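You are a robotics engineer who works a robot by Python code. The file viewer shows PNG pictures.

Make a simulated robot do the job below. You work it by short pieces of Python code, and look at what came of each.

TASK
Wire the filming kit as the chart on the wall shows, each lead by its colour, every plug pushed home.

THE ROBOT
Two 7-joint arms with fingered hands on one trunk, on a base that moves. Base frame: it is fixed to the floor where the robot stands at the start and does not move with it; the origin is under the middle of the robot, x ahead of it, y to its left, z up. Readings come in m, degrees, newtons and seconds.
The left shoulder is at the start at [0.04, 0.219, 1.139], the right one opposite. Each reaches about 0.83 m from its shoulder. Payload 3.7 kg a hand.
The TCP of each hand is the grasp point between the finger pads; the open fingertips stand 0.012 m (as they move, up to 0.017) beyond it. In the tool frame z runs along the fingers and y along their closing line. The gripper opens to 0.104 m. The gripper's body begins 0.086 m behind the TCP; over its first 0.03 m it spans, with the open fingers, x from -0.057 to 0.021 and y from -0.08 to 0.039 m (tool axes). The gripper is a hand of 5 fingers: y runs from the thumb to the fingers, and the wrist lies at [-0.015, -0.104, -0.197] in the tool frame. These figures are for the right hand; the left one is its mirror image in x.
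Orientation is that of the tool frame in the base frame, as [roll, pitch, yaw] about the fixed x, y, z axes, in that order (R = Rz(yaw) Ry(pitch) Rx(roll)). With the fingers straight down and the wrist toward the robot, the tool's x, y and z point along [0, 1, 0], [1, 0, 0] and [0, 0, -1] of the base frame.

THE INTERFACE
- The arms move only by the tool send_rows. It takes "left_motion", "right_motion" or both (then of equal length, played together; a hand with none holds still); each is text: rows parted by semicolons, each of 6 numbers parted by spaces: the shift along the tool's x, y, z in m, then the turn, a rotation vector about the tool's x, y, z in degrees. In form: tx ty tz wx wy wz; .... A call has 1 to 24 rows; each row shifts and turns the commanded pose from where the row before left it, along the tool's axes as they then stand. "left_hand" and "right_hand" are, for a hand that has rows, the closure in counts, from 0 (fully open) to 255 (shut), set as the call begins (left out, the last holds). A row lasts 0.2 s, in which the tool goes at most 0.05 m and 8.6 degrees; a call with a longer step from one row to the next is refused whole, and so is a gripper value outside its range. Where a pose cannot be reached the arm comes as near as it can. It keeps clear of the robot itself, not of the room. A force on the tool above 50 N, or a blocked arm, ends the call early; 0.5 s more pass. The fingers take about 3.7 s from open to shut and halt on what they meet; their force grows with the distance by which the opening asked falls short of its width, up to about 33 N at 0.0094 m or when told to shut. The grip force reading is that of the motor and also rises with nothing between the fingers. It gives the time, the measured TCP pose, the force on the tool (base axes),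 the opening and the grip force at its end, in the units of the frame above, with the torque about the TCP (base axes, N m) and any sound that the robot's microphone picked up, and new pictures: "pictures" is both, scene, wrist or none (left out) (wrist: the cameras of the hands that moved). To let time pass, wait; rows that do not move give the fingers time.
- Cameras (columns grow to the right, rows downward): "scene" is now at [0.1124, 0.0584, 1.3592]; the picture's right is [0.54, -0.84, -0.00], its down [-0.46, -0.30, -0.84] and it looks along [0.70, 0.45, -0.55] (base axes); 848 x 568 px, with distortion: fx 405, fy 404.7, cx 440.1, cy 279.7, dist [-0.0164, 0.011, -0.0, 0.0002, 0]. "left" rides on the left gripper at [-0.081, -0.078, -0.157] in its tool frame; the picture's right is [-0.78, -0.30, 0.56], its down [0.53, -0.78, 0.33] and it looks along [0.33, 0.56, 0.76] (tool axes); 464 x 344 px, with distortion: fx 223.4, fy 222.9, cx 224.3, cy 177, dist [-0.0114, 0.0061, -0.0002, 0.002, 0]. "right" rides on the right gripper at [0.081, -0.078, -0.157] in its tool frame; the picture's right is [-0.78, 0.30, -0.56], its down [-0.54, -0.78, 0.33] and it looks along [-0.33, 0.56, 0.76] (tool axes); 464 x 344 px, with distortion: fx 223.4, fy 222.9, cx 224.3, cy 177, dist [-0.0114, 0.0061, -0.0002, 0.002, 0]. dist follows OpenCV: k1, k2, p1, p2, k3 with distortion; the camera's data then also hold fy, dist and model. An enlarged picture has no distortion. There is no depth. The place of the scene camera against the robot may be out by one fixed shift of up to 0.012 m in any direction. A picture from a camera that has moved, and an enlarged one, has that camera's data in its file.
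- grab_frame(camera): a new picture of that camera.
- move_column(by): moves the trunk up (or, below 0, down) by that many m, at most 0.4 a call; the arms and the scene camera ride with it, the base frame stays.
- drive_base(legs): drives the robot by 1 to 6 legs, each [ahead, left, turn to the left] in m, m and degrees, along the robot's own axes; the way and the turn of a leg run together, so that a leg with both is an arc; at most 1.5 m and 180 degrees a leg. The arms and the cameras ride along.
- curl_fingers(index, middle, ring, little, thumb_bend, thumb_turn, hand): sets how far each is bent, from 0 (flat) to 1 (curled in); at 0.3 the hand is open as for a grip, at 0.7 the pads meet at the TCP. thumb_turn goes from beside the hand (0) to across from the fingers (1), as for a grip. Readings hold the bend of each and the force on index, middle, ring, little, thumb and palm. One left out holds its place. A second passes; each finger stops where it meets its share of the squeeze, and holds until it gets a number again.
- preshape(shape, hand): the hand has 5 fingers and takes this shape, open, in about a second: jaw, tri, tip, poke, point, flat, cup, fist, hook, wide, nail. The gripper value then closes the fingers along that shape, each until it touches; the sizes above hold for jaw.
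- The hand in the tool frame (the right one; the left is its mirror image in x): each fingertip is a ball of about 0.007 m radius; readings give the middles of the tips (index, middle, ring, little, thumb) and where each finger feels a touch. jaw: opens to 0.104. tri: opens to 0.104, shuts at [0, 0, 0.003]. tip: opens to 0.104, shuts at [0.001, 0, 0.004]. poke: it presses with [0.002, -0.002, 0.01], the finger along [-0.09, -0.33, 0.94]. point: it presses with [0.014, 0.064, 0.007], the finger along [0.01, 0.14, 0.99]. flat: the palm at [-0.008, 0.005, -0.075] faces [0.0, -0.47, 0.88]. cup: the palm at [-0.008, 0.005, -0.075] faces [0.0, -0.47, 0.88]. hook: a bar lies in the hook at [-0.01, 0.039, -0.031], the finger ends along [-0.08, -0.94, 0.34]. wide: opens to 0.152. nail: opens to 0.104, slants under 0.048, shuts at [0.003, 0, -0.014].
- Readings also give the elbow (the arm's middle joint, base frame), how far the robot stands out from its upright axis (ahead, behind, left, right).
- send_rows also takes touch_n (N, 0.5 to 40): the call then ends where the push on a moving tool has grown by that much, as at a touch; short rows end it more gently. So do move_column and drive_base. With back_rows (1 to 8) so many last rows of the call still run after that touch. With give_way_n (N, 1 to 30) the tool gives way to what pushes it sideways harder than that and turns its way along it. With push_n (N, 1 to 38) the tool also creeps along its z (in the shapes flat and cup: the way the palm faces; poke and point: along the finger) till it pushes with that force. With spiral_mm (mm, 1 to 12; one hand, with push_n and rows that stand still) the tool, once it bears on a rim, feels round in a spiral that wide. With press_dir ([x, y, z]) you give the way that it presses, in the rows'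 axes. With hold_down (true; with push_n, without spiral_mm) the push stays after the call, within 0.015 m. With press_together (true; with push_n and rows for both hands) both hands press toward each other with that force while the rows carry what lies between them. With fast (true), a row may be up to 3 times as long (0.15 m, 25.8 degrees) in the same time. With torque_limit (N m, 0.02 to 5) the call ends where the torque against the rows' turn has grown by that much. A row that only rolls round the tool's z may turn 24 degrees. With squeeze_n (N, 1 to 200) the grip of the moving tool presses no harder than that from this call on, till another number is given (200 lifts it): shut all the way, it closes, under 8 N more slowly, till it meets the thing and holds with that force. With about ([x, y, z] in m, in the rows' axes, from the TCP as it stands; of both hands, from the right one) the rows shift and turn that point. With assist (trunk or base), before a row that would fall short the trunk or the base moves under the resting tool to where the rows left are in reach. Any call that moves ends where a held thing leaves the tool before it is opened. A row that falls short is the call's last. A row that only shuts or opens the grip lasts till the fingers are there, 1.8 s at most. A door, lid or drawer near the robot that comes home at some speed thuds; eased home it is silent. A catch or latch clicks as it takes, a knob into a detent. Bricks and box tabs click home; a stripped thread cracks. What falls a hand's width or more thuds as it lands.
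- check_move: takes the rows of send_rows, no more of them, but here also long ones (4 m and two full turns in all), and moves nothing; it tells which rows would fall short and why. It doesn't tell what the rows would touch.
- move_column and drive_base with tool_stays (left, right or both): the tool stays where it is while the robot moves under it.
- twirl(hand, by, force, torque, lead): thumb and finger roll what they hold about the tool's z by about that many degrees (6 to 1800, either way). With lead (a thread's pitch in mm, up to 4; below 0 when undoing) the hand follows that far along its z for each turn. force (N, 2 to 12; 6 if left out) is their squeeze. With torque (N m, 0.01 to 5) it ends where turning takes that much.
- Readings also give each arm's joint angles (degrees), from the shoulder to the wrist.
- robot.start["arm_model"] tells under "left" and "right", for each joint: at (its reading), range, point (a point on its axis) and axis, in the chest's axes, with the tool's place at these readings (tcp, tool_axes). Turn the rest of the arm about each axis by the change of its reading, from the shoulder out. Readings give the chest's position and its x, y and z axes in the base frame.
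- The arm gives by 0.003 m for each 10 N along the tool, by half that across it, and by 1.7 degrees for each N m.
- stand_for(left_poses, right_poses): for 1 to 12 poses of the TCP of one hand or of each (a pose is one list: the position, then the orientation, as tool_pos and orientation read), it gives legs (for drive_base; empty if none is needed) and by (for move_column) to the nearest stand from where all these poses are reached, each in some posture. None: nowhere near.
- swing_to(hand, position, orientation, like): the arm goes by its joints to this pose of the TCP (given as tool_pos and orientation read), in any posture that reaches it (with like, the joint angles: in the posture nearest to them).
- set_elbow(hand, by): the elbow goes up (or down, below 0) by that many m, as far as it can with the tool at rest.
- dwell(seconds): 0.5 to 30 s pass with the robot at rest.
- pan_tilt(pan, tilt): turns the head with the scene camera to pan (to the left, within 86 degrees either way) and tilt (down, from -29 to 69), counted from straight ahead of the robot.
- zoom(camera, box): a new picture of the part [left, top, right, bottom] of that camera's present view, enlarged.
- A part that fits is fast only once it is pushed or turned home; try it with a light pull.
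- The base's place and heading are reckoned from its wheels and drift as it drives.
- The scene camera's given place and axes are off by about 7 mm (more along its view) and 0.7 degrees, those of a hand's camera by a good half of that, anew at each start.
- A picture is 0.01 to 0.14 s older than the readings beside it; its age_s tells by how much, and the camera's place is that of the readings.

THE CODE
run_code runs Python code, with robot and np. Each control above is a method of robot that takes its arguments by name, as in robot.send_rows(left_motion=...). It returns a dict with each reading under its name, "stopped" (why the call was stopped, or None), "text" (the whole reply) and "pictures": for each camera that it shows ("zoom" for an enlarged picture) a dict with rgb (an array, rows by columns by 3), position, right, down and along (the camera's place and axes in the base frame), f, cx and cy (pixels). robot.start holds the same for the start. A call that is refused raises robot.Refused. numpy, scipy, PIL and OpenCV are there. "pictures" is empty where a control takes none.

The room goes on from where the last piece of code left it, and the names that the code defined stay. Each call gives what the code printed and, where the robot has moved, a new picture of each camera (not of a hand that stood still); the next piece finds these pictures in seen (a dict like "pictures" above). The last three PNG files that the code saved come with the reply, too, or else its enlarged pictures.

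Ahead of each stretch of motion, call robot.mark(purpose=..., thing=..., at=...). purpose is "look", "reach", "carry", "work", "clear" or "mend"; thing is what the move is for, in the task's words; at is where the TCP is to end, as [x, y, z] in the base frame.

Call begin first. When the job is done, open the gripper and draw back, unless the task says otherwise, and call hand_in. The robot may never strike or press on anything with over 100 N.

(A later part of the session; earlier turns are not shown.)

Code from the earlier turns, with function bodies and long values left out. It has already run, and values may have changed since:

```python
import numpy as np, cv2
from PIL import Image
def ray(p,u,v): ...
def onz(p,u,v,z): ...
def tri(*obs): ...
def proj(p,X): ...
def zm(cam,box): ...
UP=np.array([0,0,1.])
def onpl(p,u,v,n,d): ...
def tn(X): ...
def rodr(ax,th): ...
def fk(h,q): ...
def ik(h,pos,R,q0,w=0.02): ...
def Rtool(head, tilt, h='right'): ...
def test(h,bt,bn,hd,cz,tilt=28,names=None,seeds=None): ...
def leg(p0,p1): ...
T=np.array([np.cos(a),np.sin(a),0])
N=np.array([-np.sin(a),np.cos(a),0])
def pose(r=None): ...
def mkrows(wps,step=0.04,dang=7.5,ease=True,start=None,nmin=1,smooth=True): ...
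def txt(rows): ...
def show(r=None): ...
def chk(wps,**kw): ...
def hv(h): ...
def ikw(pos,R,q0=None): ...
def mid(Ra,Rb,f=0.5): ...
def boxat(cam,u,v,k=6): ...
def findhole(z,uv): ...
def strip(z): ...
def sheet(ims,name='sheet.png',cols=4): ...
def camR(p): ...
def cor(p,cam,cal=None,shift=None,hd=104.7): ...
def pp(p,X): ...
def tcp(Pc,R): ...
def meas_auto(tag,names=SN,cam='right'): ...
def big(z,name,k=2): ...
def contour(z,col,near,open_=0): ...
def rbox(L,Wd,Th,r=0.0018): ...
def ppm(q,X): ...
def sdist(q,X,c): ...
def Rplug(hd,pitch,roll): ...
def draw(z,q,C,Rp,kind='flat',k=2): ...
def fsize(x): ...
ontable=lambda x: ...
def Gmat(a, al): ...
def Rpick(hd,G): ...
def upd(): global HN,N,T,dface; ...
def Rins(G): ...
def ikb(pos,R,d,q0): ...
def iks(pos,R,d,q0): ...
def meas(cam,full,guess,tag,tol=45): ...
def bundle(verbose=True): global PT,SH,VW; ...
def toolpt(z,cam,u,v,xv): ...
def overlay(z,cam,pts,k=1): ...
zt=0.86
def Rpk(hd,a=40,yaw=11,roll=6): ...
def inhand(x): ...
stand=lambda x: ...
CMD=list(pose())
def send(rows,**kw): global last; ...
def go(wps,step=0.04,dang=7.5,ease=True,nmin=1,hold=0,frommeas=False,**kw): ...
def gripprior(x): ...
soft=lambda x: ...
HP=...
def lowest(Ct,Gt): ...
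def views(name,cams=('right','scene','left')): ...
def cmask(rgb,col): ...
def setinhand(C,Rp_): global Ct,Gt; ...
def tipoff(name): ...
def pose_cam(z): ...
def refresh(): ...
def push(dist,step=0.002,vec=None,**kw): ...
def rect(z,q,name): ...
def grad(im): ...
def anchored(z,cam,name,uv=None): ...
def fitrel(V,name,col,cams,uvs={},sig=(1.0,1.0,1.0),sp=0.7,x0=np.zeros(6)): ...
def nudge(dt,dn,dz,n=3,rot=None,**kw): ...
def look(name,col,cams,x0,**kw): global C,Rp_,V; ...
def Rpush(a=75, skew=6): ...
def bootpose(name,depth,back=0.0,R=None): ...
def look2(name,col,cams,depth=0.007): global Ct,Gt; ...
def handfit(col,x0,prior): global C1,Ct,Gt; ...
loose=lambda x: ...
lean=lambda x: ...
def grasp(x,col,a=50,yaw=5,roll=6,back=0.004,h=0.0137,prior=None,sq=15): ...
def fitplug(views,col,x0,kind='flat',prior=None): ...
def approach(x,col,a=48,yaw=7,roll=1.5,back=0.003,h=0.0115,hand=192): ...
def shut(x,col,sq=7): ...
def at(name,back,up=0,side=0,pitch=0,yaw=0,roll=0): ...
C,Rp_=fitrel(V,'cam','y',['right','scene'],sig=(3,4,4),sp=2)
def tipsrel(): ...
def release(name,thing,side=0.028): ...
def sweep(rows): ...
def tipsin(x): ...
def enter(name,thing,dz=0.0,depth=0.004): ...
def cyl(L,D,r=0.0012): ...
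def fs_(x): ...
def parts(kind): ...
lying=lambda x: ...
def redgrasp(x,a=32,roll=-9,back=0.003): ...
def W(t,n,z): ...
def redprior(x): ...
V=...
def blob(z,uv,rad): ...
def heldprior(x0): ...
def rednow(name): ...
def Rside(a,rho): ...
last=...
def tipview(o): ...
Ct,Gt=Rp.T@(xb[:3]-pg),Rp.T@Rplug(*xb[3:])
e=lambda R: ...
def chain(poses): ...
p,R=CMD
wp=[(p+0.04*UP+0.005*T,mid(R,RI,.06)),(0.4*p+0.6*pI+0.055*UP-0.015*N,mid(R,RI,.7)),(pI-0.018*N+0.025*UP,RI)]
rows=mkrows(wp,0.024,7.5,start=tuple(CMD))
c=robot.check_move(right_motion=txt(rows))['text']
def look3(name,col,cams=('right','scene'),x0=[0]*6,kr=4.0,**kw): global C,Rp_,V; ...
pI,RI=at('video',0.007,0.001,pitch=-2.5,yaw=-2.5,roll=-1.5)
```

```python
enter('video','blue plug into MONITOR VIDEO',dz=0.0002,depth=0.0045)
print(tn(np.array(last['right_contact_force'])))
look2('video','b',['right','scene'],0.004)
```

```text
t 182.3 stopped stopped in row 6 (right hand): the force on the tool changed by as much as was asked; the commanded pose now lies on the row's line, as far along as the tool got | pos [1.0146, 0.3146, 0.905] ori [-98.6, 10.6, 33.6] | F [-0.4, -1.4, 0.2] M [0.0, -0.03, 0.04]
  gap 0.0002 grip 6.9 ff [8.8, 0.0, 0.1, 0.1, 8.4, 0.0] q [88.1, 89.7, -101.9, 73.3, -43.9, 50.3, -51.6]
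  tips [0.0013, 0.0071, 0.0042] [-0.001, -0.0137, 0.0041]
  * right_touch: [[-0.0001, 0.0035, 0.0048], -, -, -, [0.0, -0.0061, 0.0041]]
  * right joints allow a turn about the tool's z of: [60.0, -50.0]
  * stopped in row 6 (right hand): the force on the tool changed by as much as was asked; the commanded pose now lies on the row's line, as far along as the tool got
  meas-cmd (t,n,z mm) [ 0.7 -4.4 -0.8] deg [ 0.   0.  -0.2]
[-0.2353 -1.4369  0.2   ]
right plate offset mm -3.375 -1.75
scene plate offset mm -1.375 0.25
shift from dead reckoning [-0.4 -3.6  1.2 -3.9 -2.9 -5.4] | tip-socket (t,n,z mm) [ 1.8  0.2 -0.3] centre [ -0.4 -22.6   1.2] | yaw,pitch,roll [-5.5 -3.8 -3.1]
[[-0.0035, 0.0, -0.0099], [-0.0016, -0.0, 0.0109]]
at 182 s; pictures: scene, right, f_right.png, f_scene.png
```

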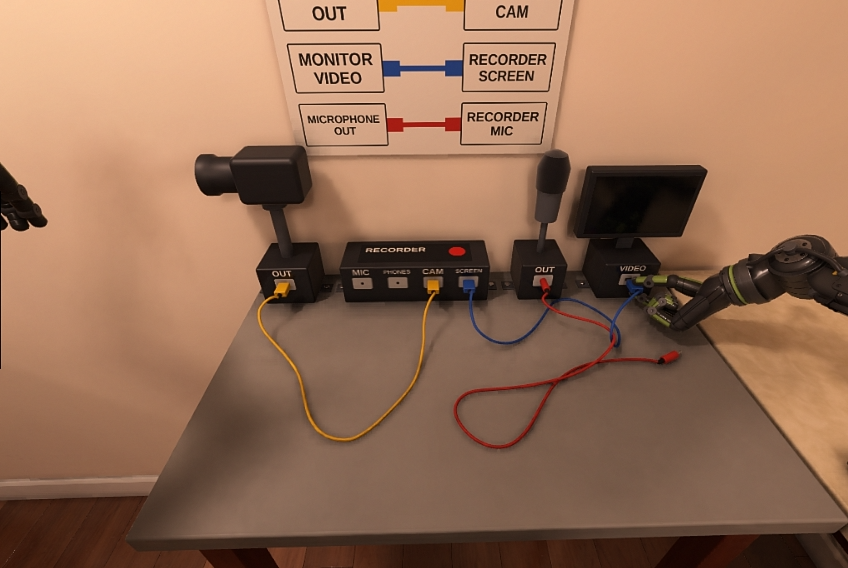

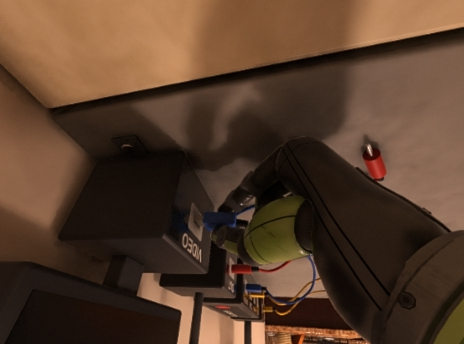

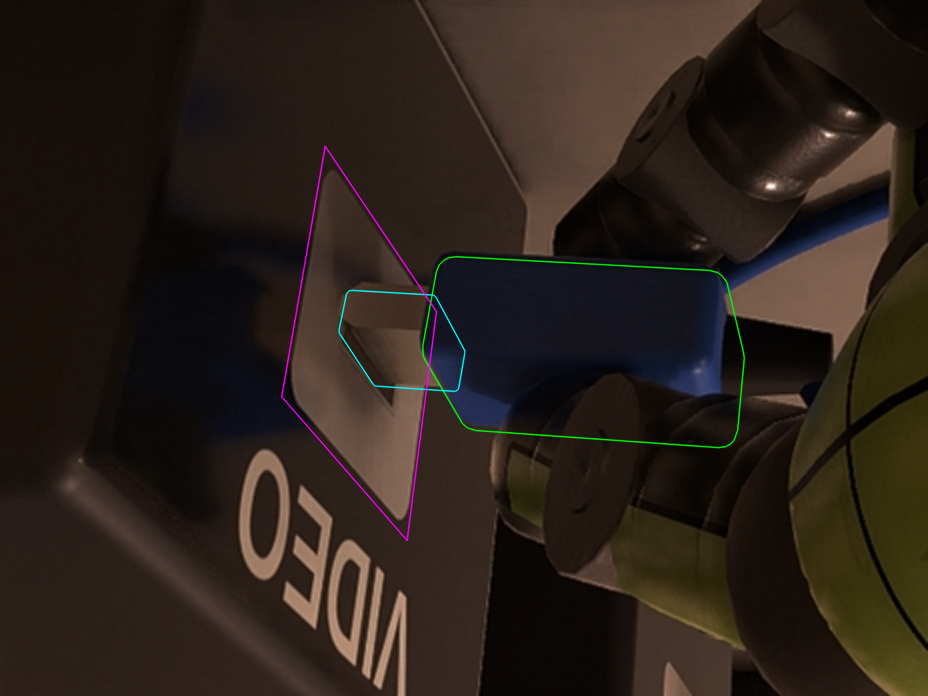

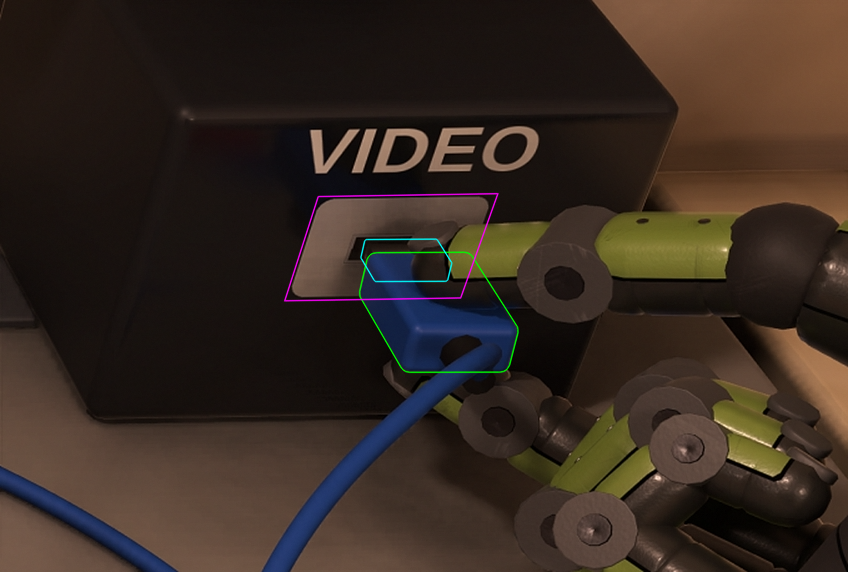

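```python
def close(name,g=0.55):
    ims=[]
    for cam in ('right','scene'):
        full=robot.grab_frame(camera=cam)['pictures'][cam];u,v=proj(cor(full,cam),PT[name]-0.004*N)[0]
        z=zm(cam,boxat(cam,u,v,10 if cam=='right' else 24));im=(255*(z['rgb']/255.)**g).astype(np.uint8);ims.append(cv2.resize(im,(int(im.shape[1]*568/im.shape[0]),568),interpolation=cv2.INTER_CUBIC))
    Image.fromarray(np.hstack(ims)).save('close.png')
close('video')
```

```text
at 182 s; pictures: close.png
```

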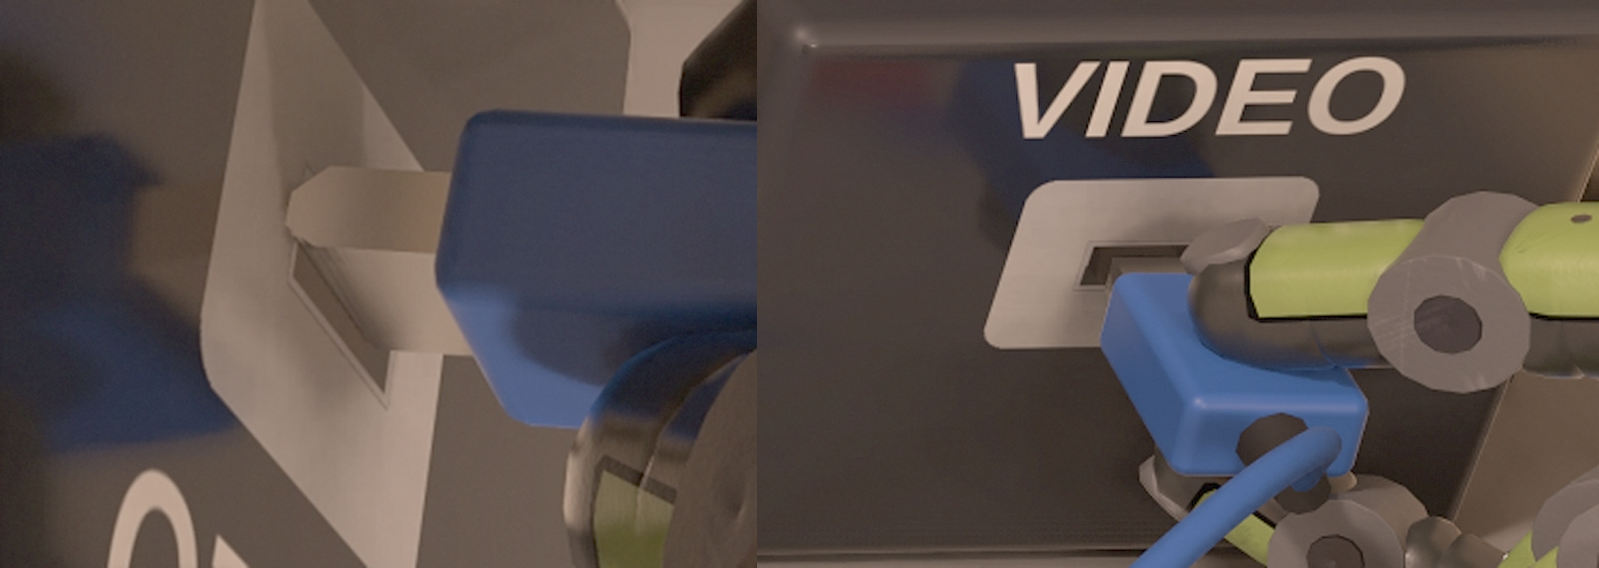

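```python
nudge(-1.0,-1.2,0.5,2,rot=(0,1,2.2))
refresh();look2('video','b',['right','scene'],-0.001);close('video')
```

```text
t 183.0 stopped None | pos [1.0124, 0.3136, 0.904] ori [-98.1, 11.4, 36.0] | F [0.4, 0.3, 0.7] M [0.0, -0.03, 0.0]
  gap 0.0006 grip 4.8 ff [6.1, 0.1, 0.1, 0.0, 6.2, 0.0] q [87.7, 88.9, -101.9, 71.1, -40.9, 52.7, -55.4]
  tips [0.0024, 0.0068, 0.0043] [0.0003, -0.013, 0.0029]
  * right_touch: [[0.0006, 0.0033, 0.0051], -, -, -, [-0.0005, -0.0072, 0.0034]]
  * right joints allow a turn about the tool's z of: [50.0, -50.0]
  meas-cmd (t,n,z mm) [-1.1 -0.  -1.5] deg [-0.2 -0.1  0.1]
  F(t,n,z) [0.4 0.3 0.7] M [ 0.   -0.03  0.  ]
right plate offset mm -0.625 0.375
scene plate offset mm -1.375 0.25
shift from dead reckoning [-1.5  0.8  1.3 -2.  -0.5 -4.8] | tip-socket (t,n,z mm) [ 0.4 -0.3  0.5] centre [ -1.5 -23.2   1.3] | yaw,pitch,roll [-4.8 -1.9 -0.6]
[[-0.0028, -0.0011, -0.0082], [-0.0011, -0.0015, 0.0117]]
at 183 s; pictures: scene, right, f_right.png, f_scene.png, close.png
```

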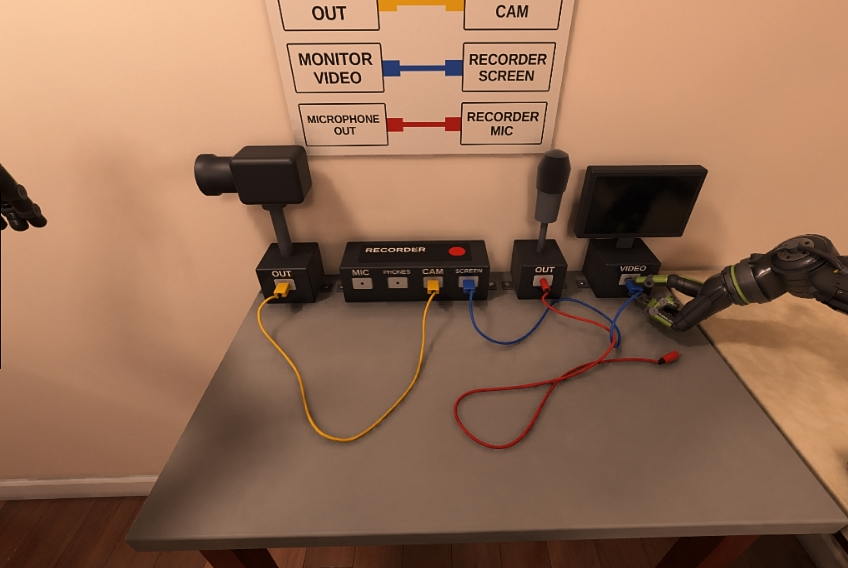

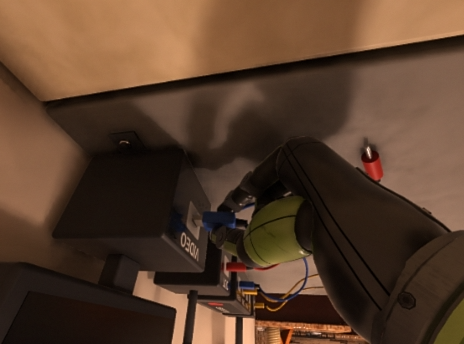

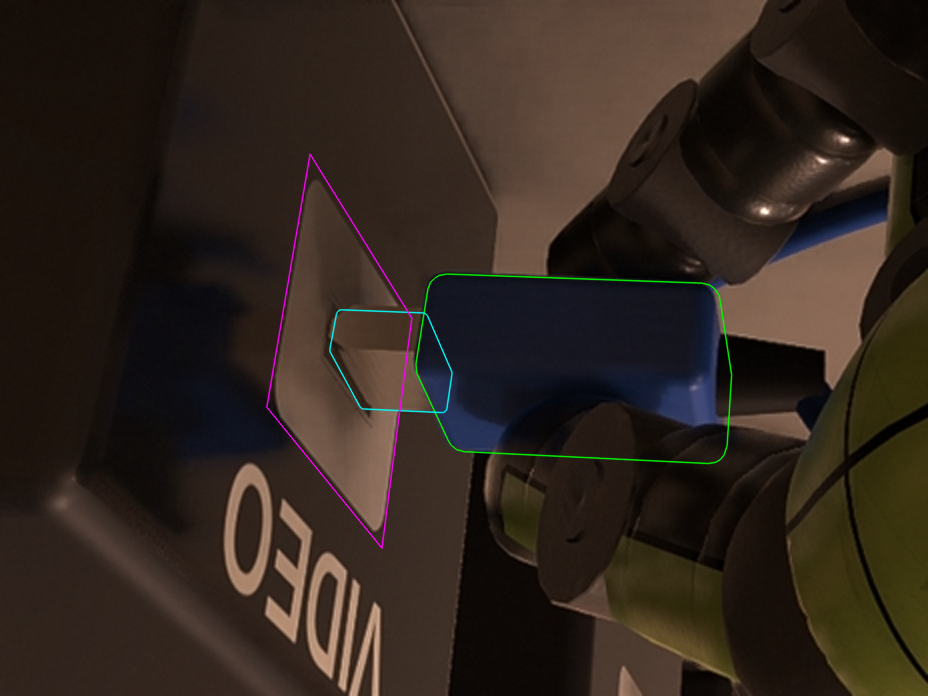

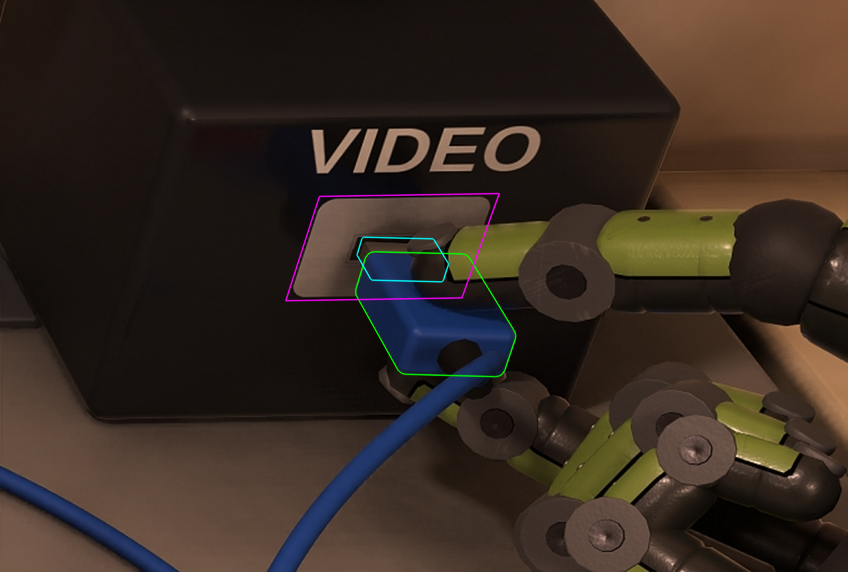

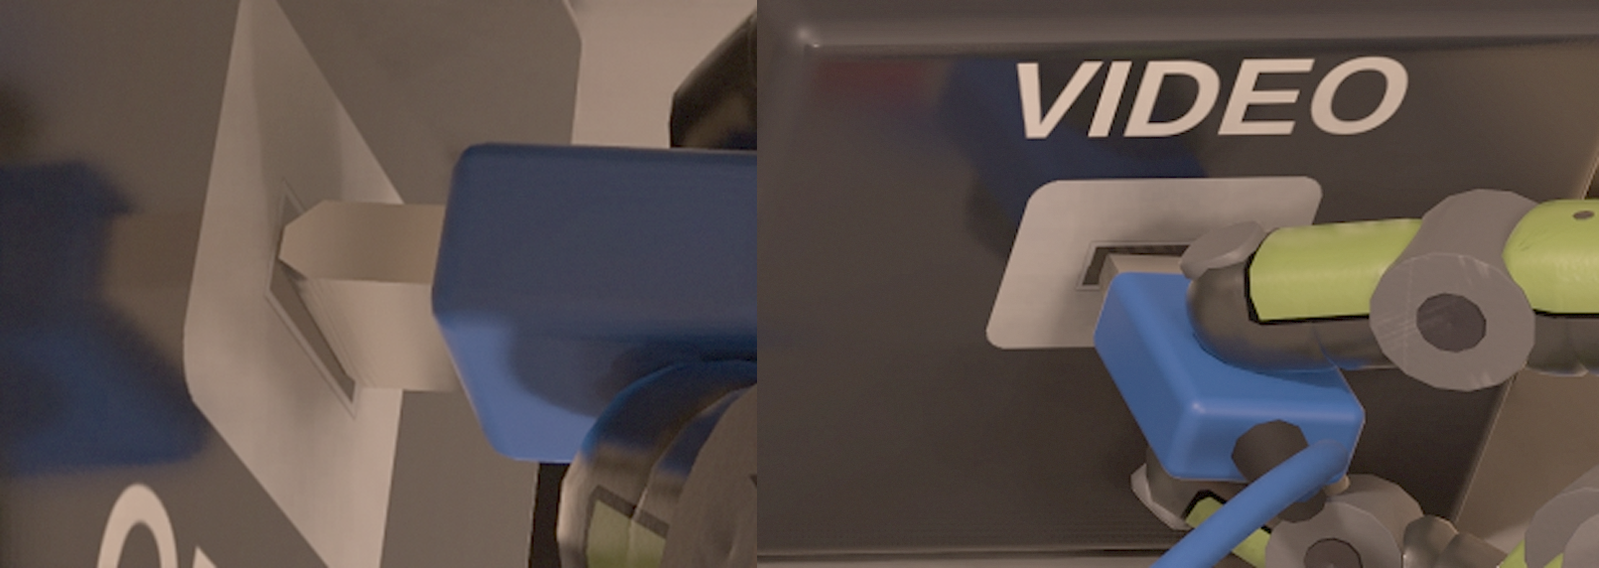

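```python
p,R=CMD;R1=rodr(UP,np.radians(1.8))@R
rows=[np.r_[R.T@(-0.0002*T),R.T@(1.8*UP)]]+[np.r_[R1.T@(0.0055*N)/3,0,0,0]]*3
send(rows,touch_n=5);print(tn(np.array(last['right_contact_force'])))
refresh();look2('video','b',['right','scene'],0.003);close('video')
```

```text
t 184.3 stopped None | pos [1.0142, 0.3166, 0.9063] ori [-98.1, 11.3, 37.6] | F [0.9, -3.4, -0.2] M [0.01, 0.0, 0.01]
  gap 0.0 grip 9.7 ff [9.6, 0.0, 0.1, 0.0, 9.5, 0.1] q [87.4, 87.2, -101.7, 67.8, -39.4, 55.2, -57.9]
  tips [0.0009, 0.0075, 0.0046] [-0.001, -0.0119, 0.0038]
  * right_touch: [[-0.0003, 0.0045, 0.005], -, -, -, [0.0002, -0.0072, 0.004]]
  * right joints allow a turn about the tool's z of: [40.0, -50.0]
  meas-cmd (t,n,z mm) [ 0.6 -2.4  0.8] deg [-0.1 -0.2 -0.1]
[ 1.2874 -3.273  -0.2   ]
right plate offset mm -1.875 0.25
scene plate offset mm -1.375 0.125
shift from dead reckoning [-1.6 -1.2  1.7 -3.1  0.8 -2.3] | tip-socket (t,n,z mm) [-0.7  1.8  0.4] centre [ -1.6 -21.2   1.7] | yaw,pitch,roll [-2.3 -3.1  0.7]
[[-0.0028, -0.0001, -0.0085], [-0.0011, 0.0003, 0.0109]]
at 184 s; pictures: scene, right, f_right.png, f_scene.png, close.png
```

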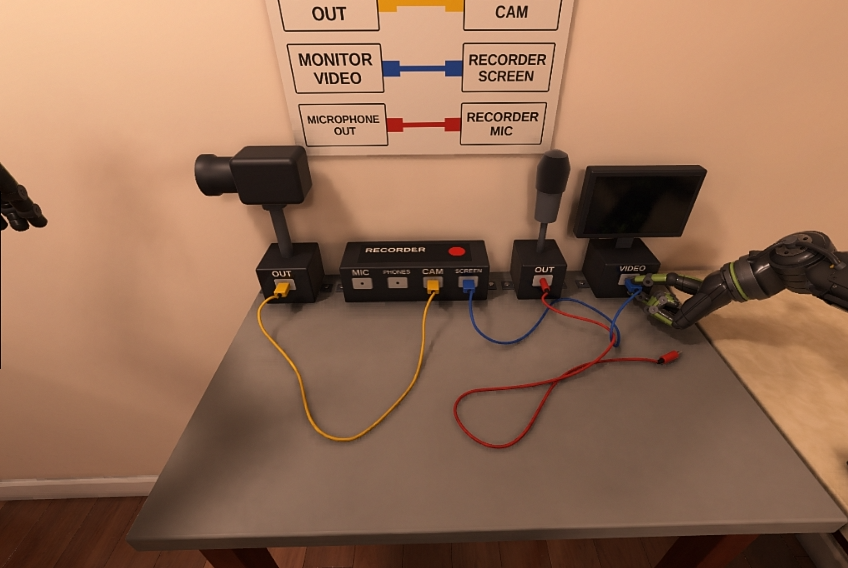

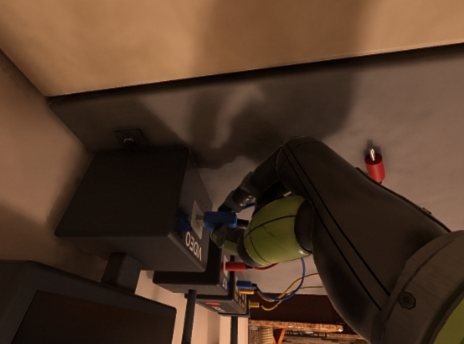

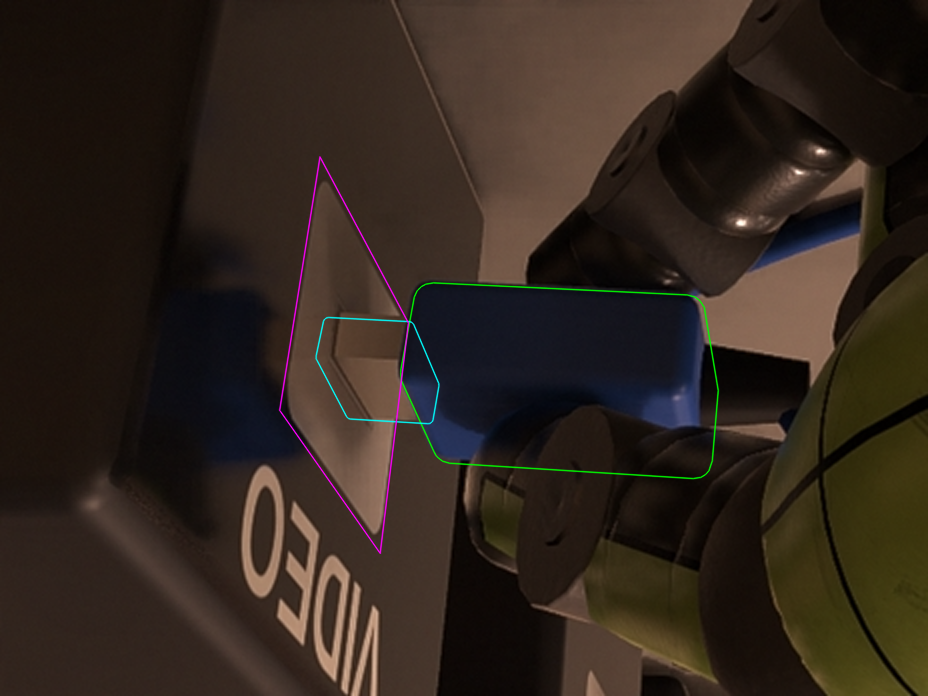

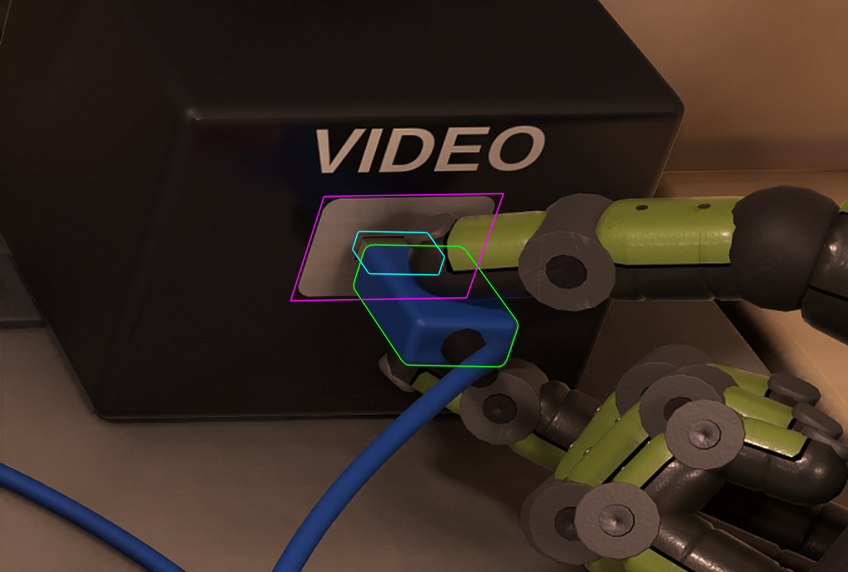

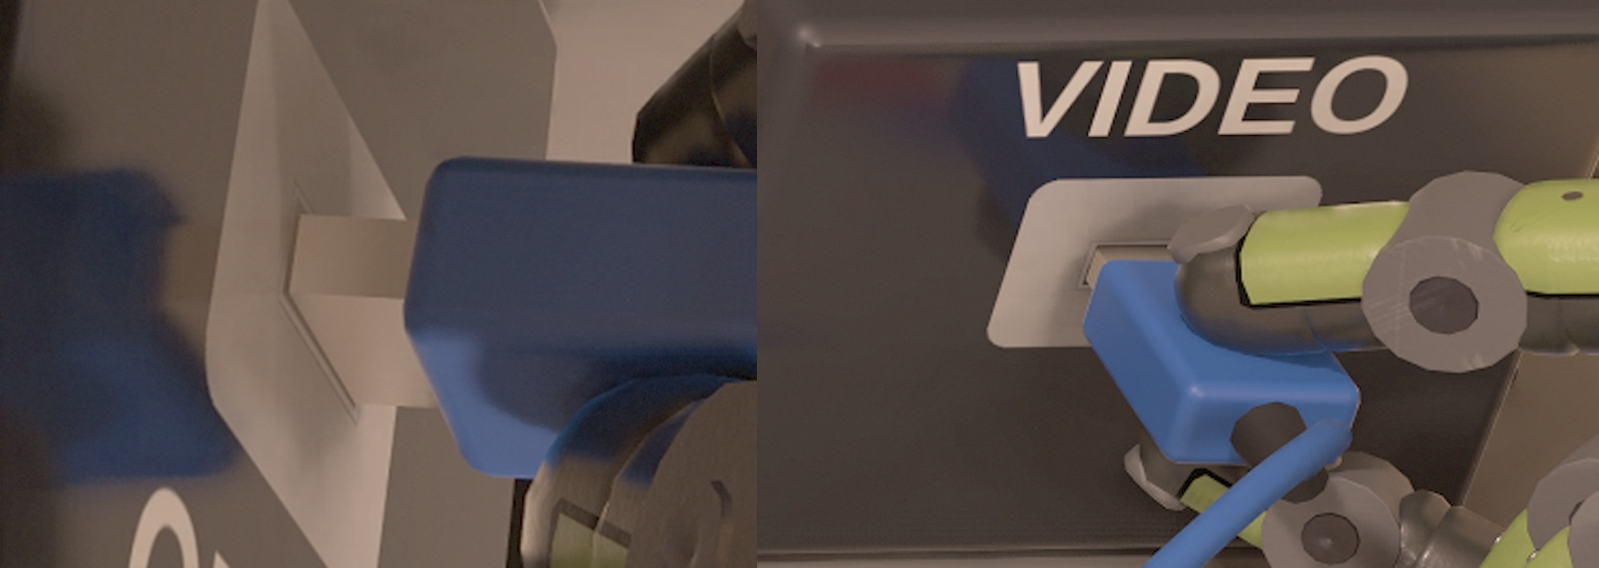

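```python
nudge(1.0,11,-0.7,6,rot=(-3.5,0,-2),right_hand=255,squeeze_n=22)
refresh();look2('video','b',['right','scene'],0.007);close('video')
```

```text
t 185.9 stopped None | pos [1.0174, 0.323, 0.9041] ori [-100.7, 14.0, 35.8] | F [-2.1, -14.5, 1.2] M [0.02, 0.08, 0.08]
  gap 0.0 grip 22.1 ff [22.8, 0.0, 0.1, 0.0, 24.4, 0.1] q [87.8, 84.6, -101.5, 63.9, -40.7, 58.6, -54.2]
  tips [0.0012, 0.0089, 0.0051] [-0.0042, -0.0093, 0.0018]
  * right_touch: [[0.0002, 0.0061, 0.005], -, -, -, [-0.0033, -0.0049, 0.0036]]
  * right joints allow a turn about the tool's z of: [40.0, -60.0]
  meas-cmd (t,n,z mm) [ 1.8 -6.6 -0.5] deg [-0.3  0.1  0.7]
  F(t,n,z) [ -0.4 -14.6   1.2] M [0.01 0.08 0.08]
right plate offset mm 0.25 0.125
scene plate offset mm -1.375 0.25
shift from dead reckoning [-1.  -2.6 -1.1  3.4 -1.7 -1.9] | tip-socket (t,n,z mm) [-0.3  4.4  0.3] centre [ -1.  -18.6  -1.1] | yaw,pitch,roll [-1.9  3.4 -1.6]
[[-0.0004, -0.0013, -0.009], [0.0003, -0.0012, 0.0103]]
at 186 s; pictures: scene, right, f_right.png, f_scene.png, close.png
```

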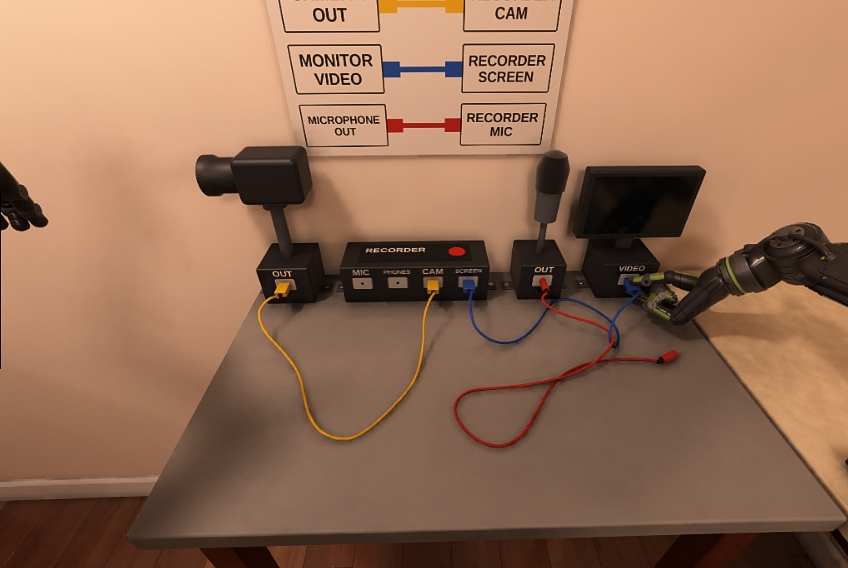

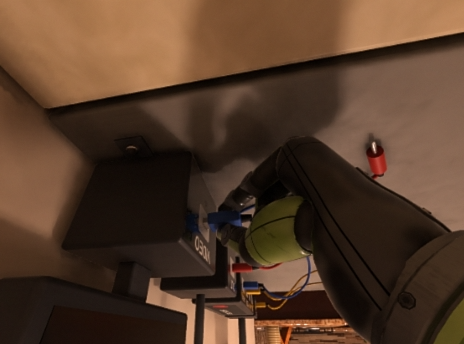

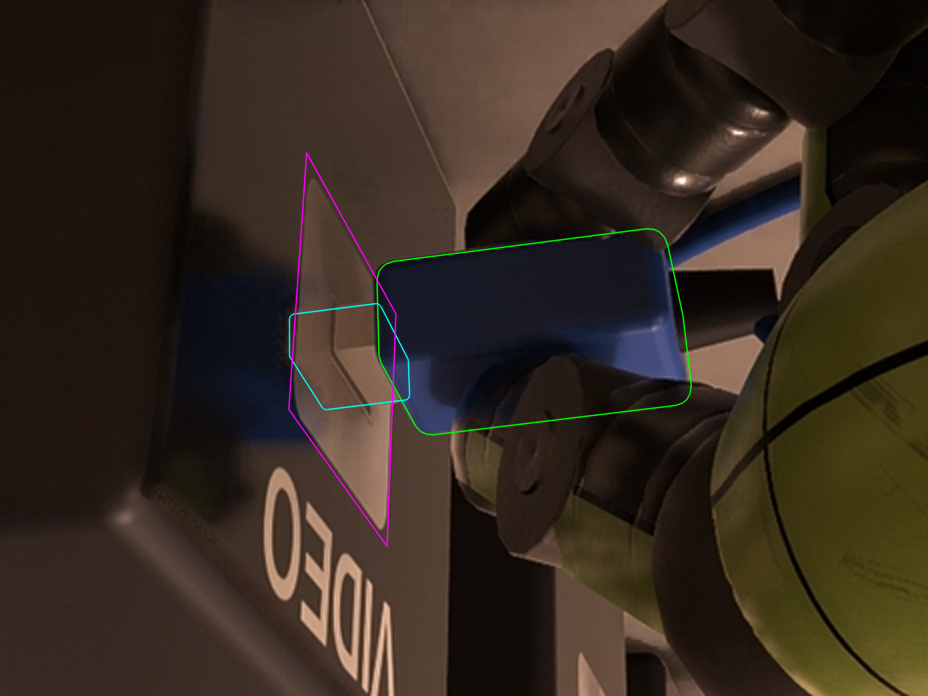

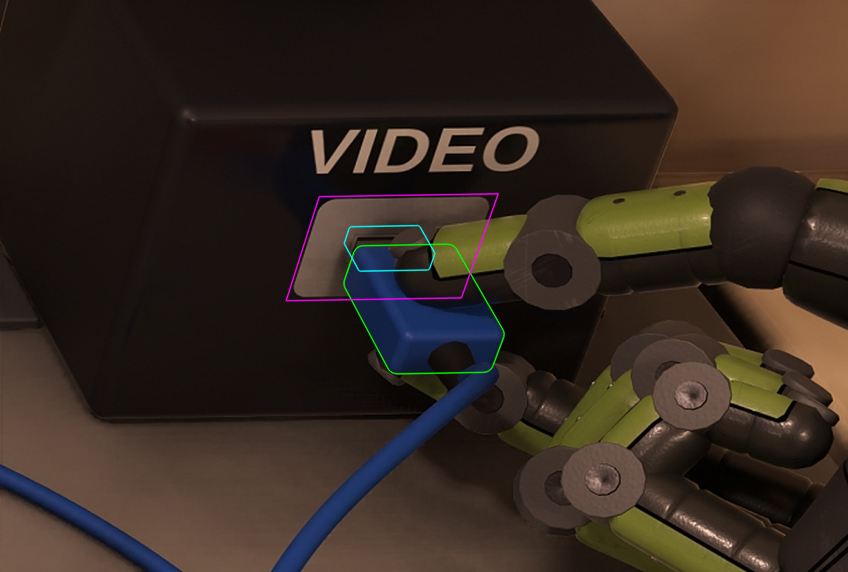

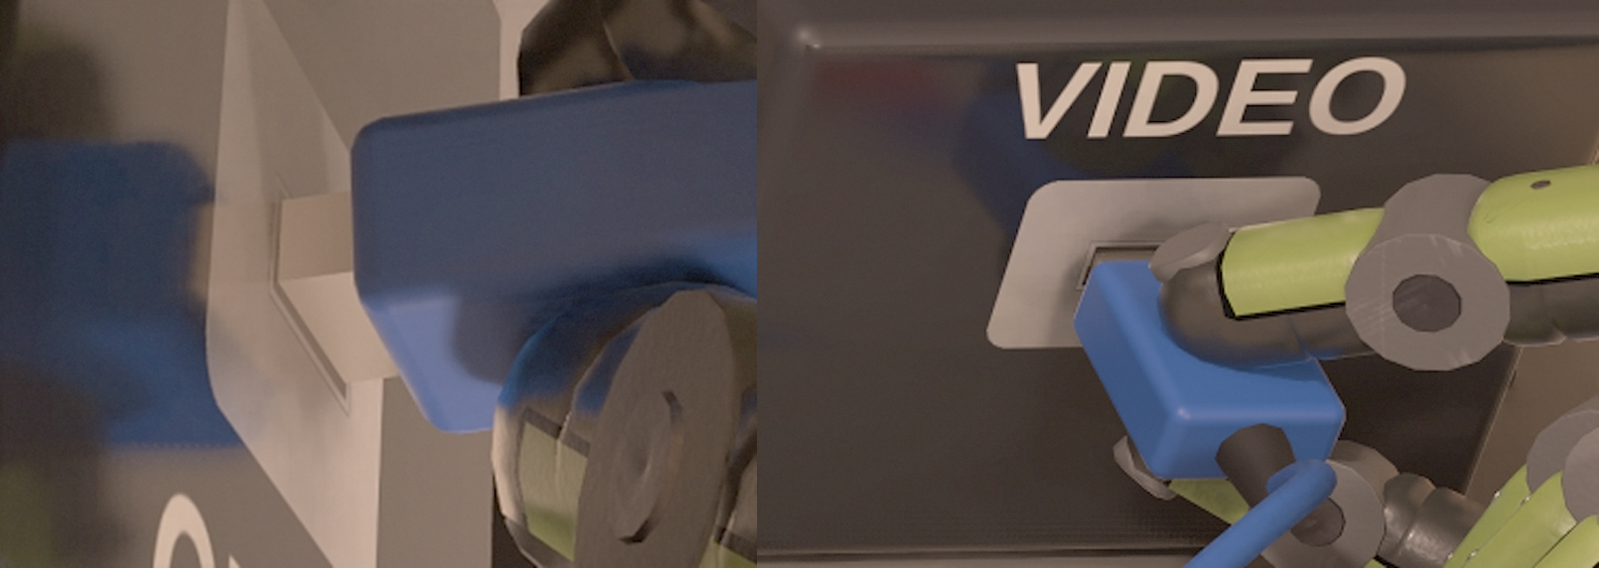

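```python
nudge(0.7,0.5,2.2,4,rot=(-2.5,2,0))
refresh();look2('video','b',['right','scene'],0.007);close('video')
```

```text
t 187.2 stopped None | pos [1.0174, 0.3241, 0.9062] ori [-101.3, 17.1, 35.5] | F [-1.9, -10.4, -1.0] M [-0.03, 0.0, 0.05]
  gap 0.0 grip 21.8 ff [24.0, 0.0, 0.0, 0.0, 22.3, 0.0] q [87.6, 82.9, -101.1, 60.3, -38.9, 62.3, -53.7]
  tips [0.0012, 0.0089, 0.0051] [-0.0035, -0.0092, 0.0018]
  * right_touch: [[-0.0003, 0.0063, 0.0045], -, -, -, [-0.0028, -0.0043, 0.0034]]
  * right joints allow a turn about the tool's z of: [30.0, -60.0]
  * heard: snap
  meas-cmd (t,n,z mm) [ 1.  -6.  -0.5] deg [-0.3 -0.   0.5]
  F(t,n,z) [ -0.7 -10.5  -1. ] M [-0.03 -0.    0.05]
right plate offset mm -0.5 0.375
scene plate offset mm -1.375 0.25
shift from dead reckoning [ 0.1  4.   0.1  1.2 -7.4  8.4] | tip-socket (t,n,z mm) [-3.3 10.8  0.3] centre [  0.1 -12.    0.1] | yaw,pitch,roll [ 8.5  0.7 -7.4]
[[-0.0028, 0.0035, -0.0083], [-0.0018, 0.0004, 0.0104]]
at 187 s; pictures: scene, right, f_right.png, f_scene.png, close.png
```

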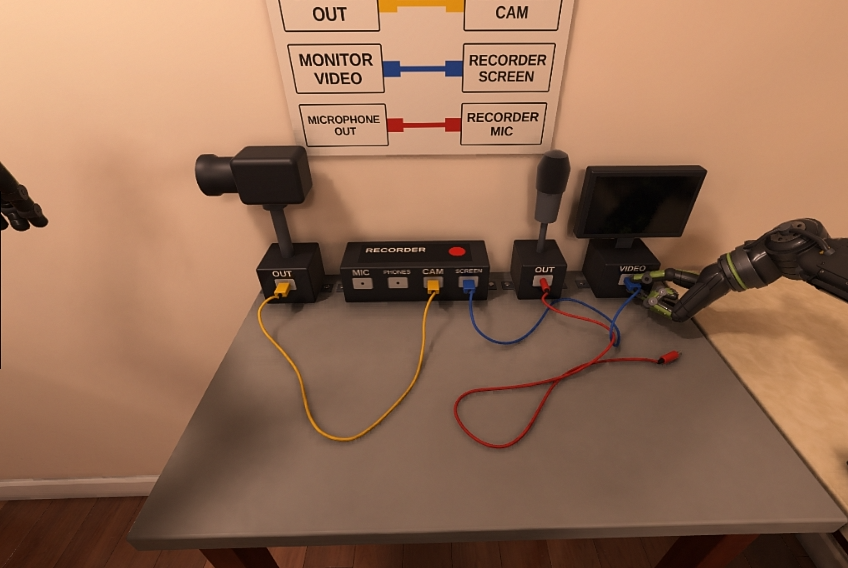

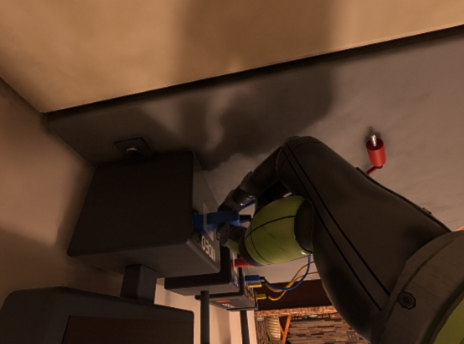

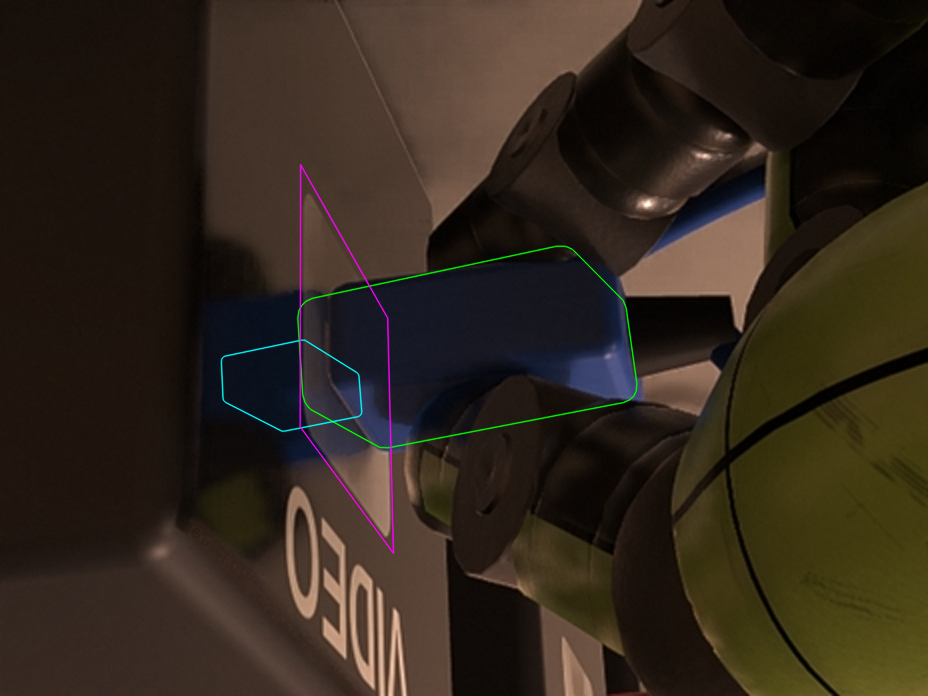

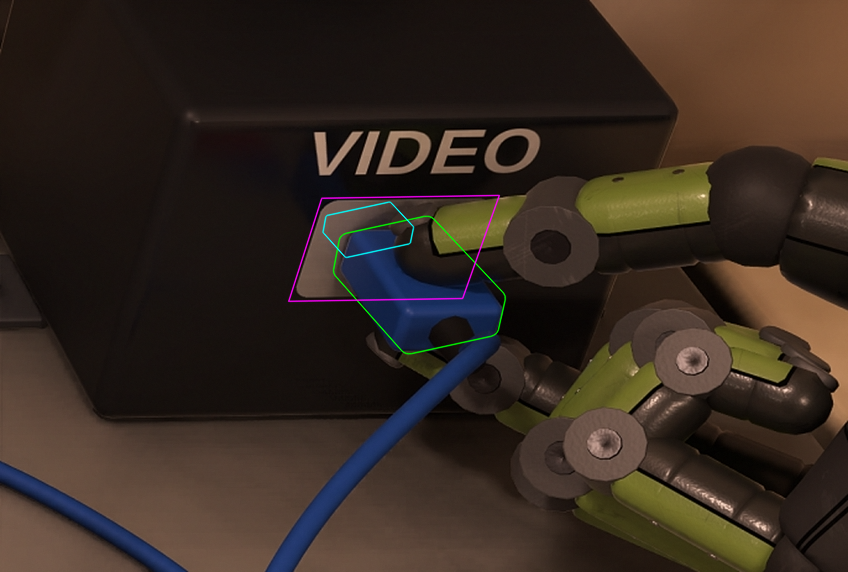

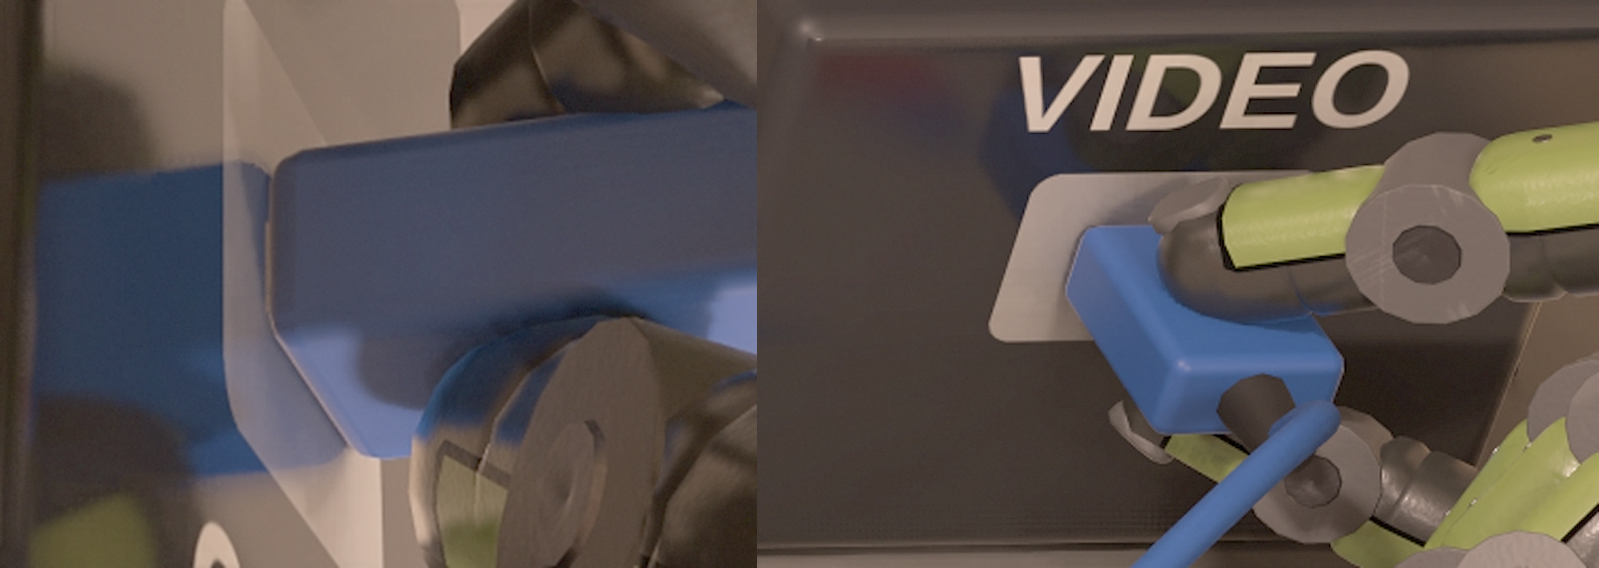

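```python
nudge(0,-9.6,-0.4,4,right_hand=255,squeeze_n=14)
refresh();close('video')
```

```text
t 188.3 stopped None | pos [1.0152, 0.3223, 0.9054] ori [-100.9, 16.7, 35.3] | F [0.4, 2.8, -0.2] M [0.09, -0.06, 0.03]
  gap 0.0 grip 14.4 ff [18.0, 0.0, 0.0, 0.0, 17.7, 0.1] q [87.8, 84.7, -100.8, 63.5, -39.9, 60.7, -52.6]
  tips [0.0005, 0.0075, 0.0052] [0.0003, -0.0115, 0.0026]
  * right_touch: [[-0.0002, 0.0043, 0.0037], -, -, -, [0.0008, -0.0071, 0.0039]]
  * right joints allow a turn about the tool's z of: [40.0, -60.0]
  meas-cmd (t,n,z mm) [-0.9  1.5 -0.9] deg [ 0.3 -0.1  0.2]
  F(t,n,z) [ 0.1  2.8 -0.2] M [ 0.1  -0.05  0.03]
at 188 s; pictures: scene, right, close.png
```

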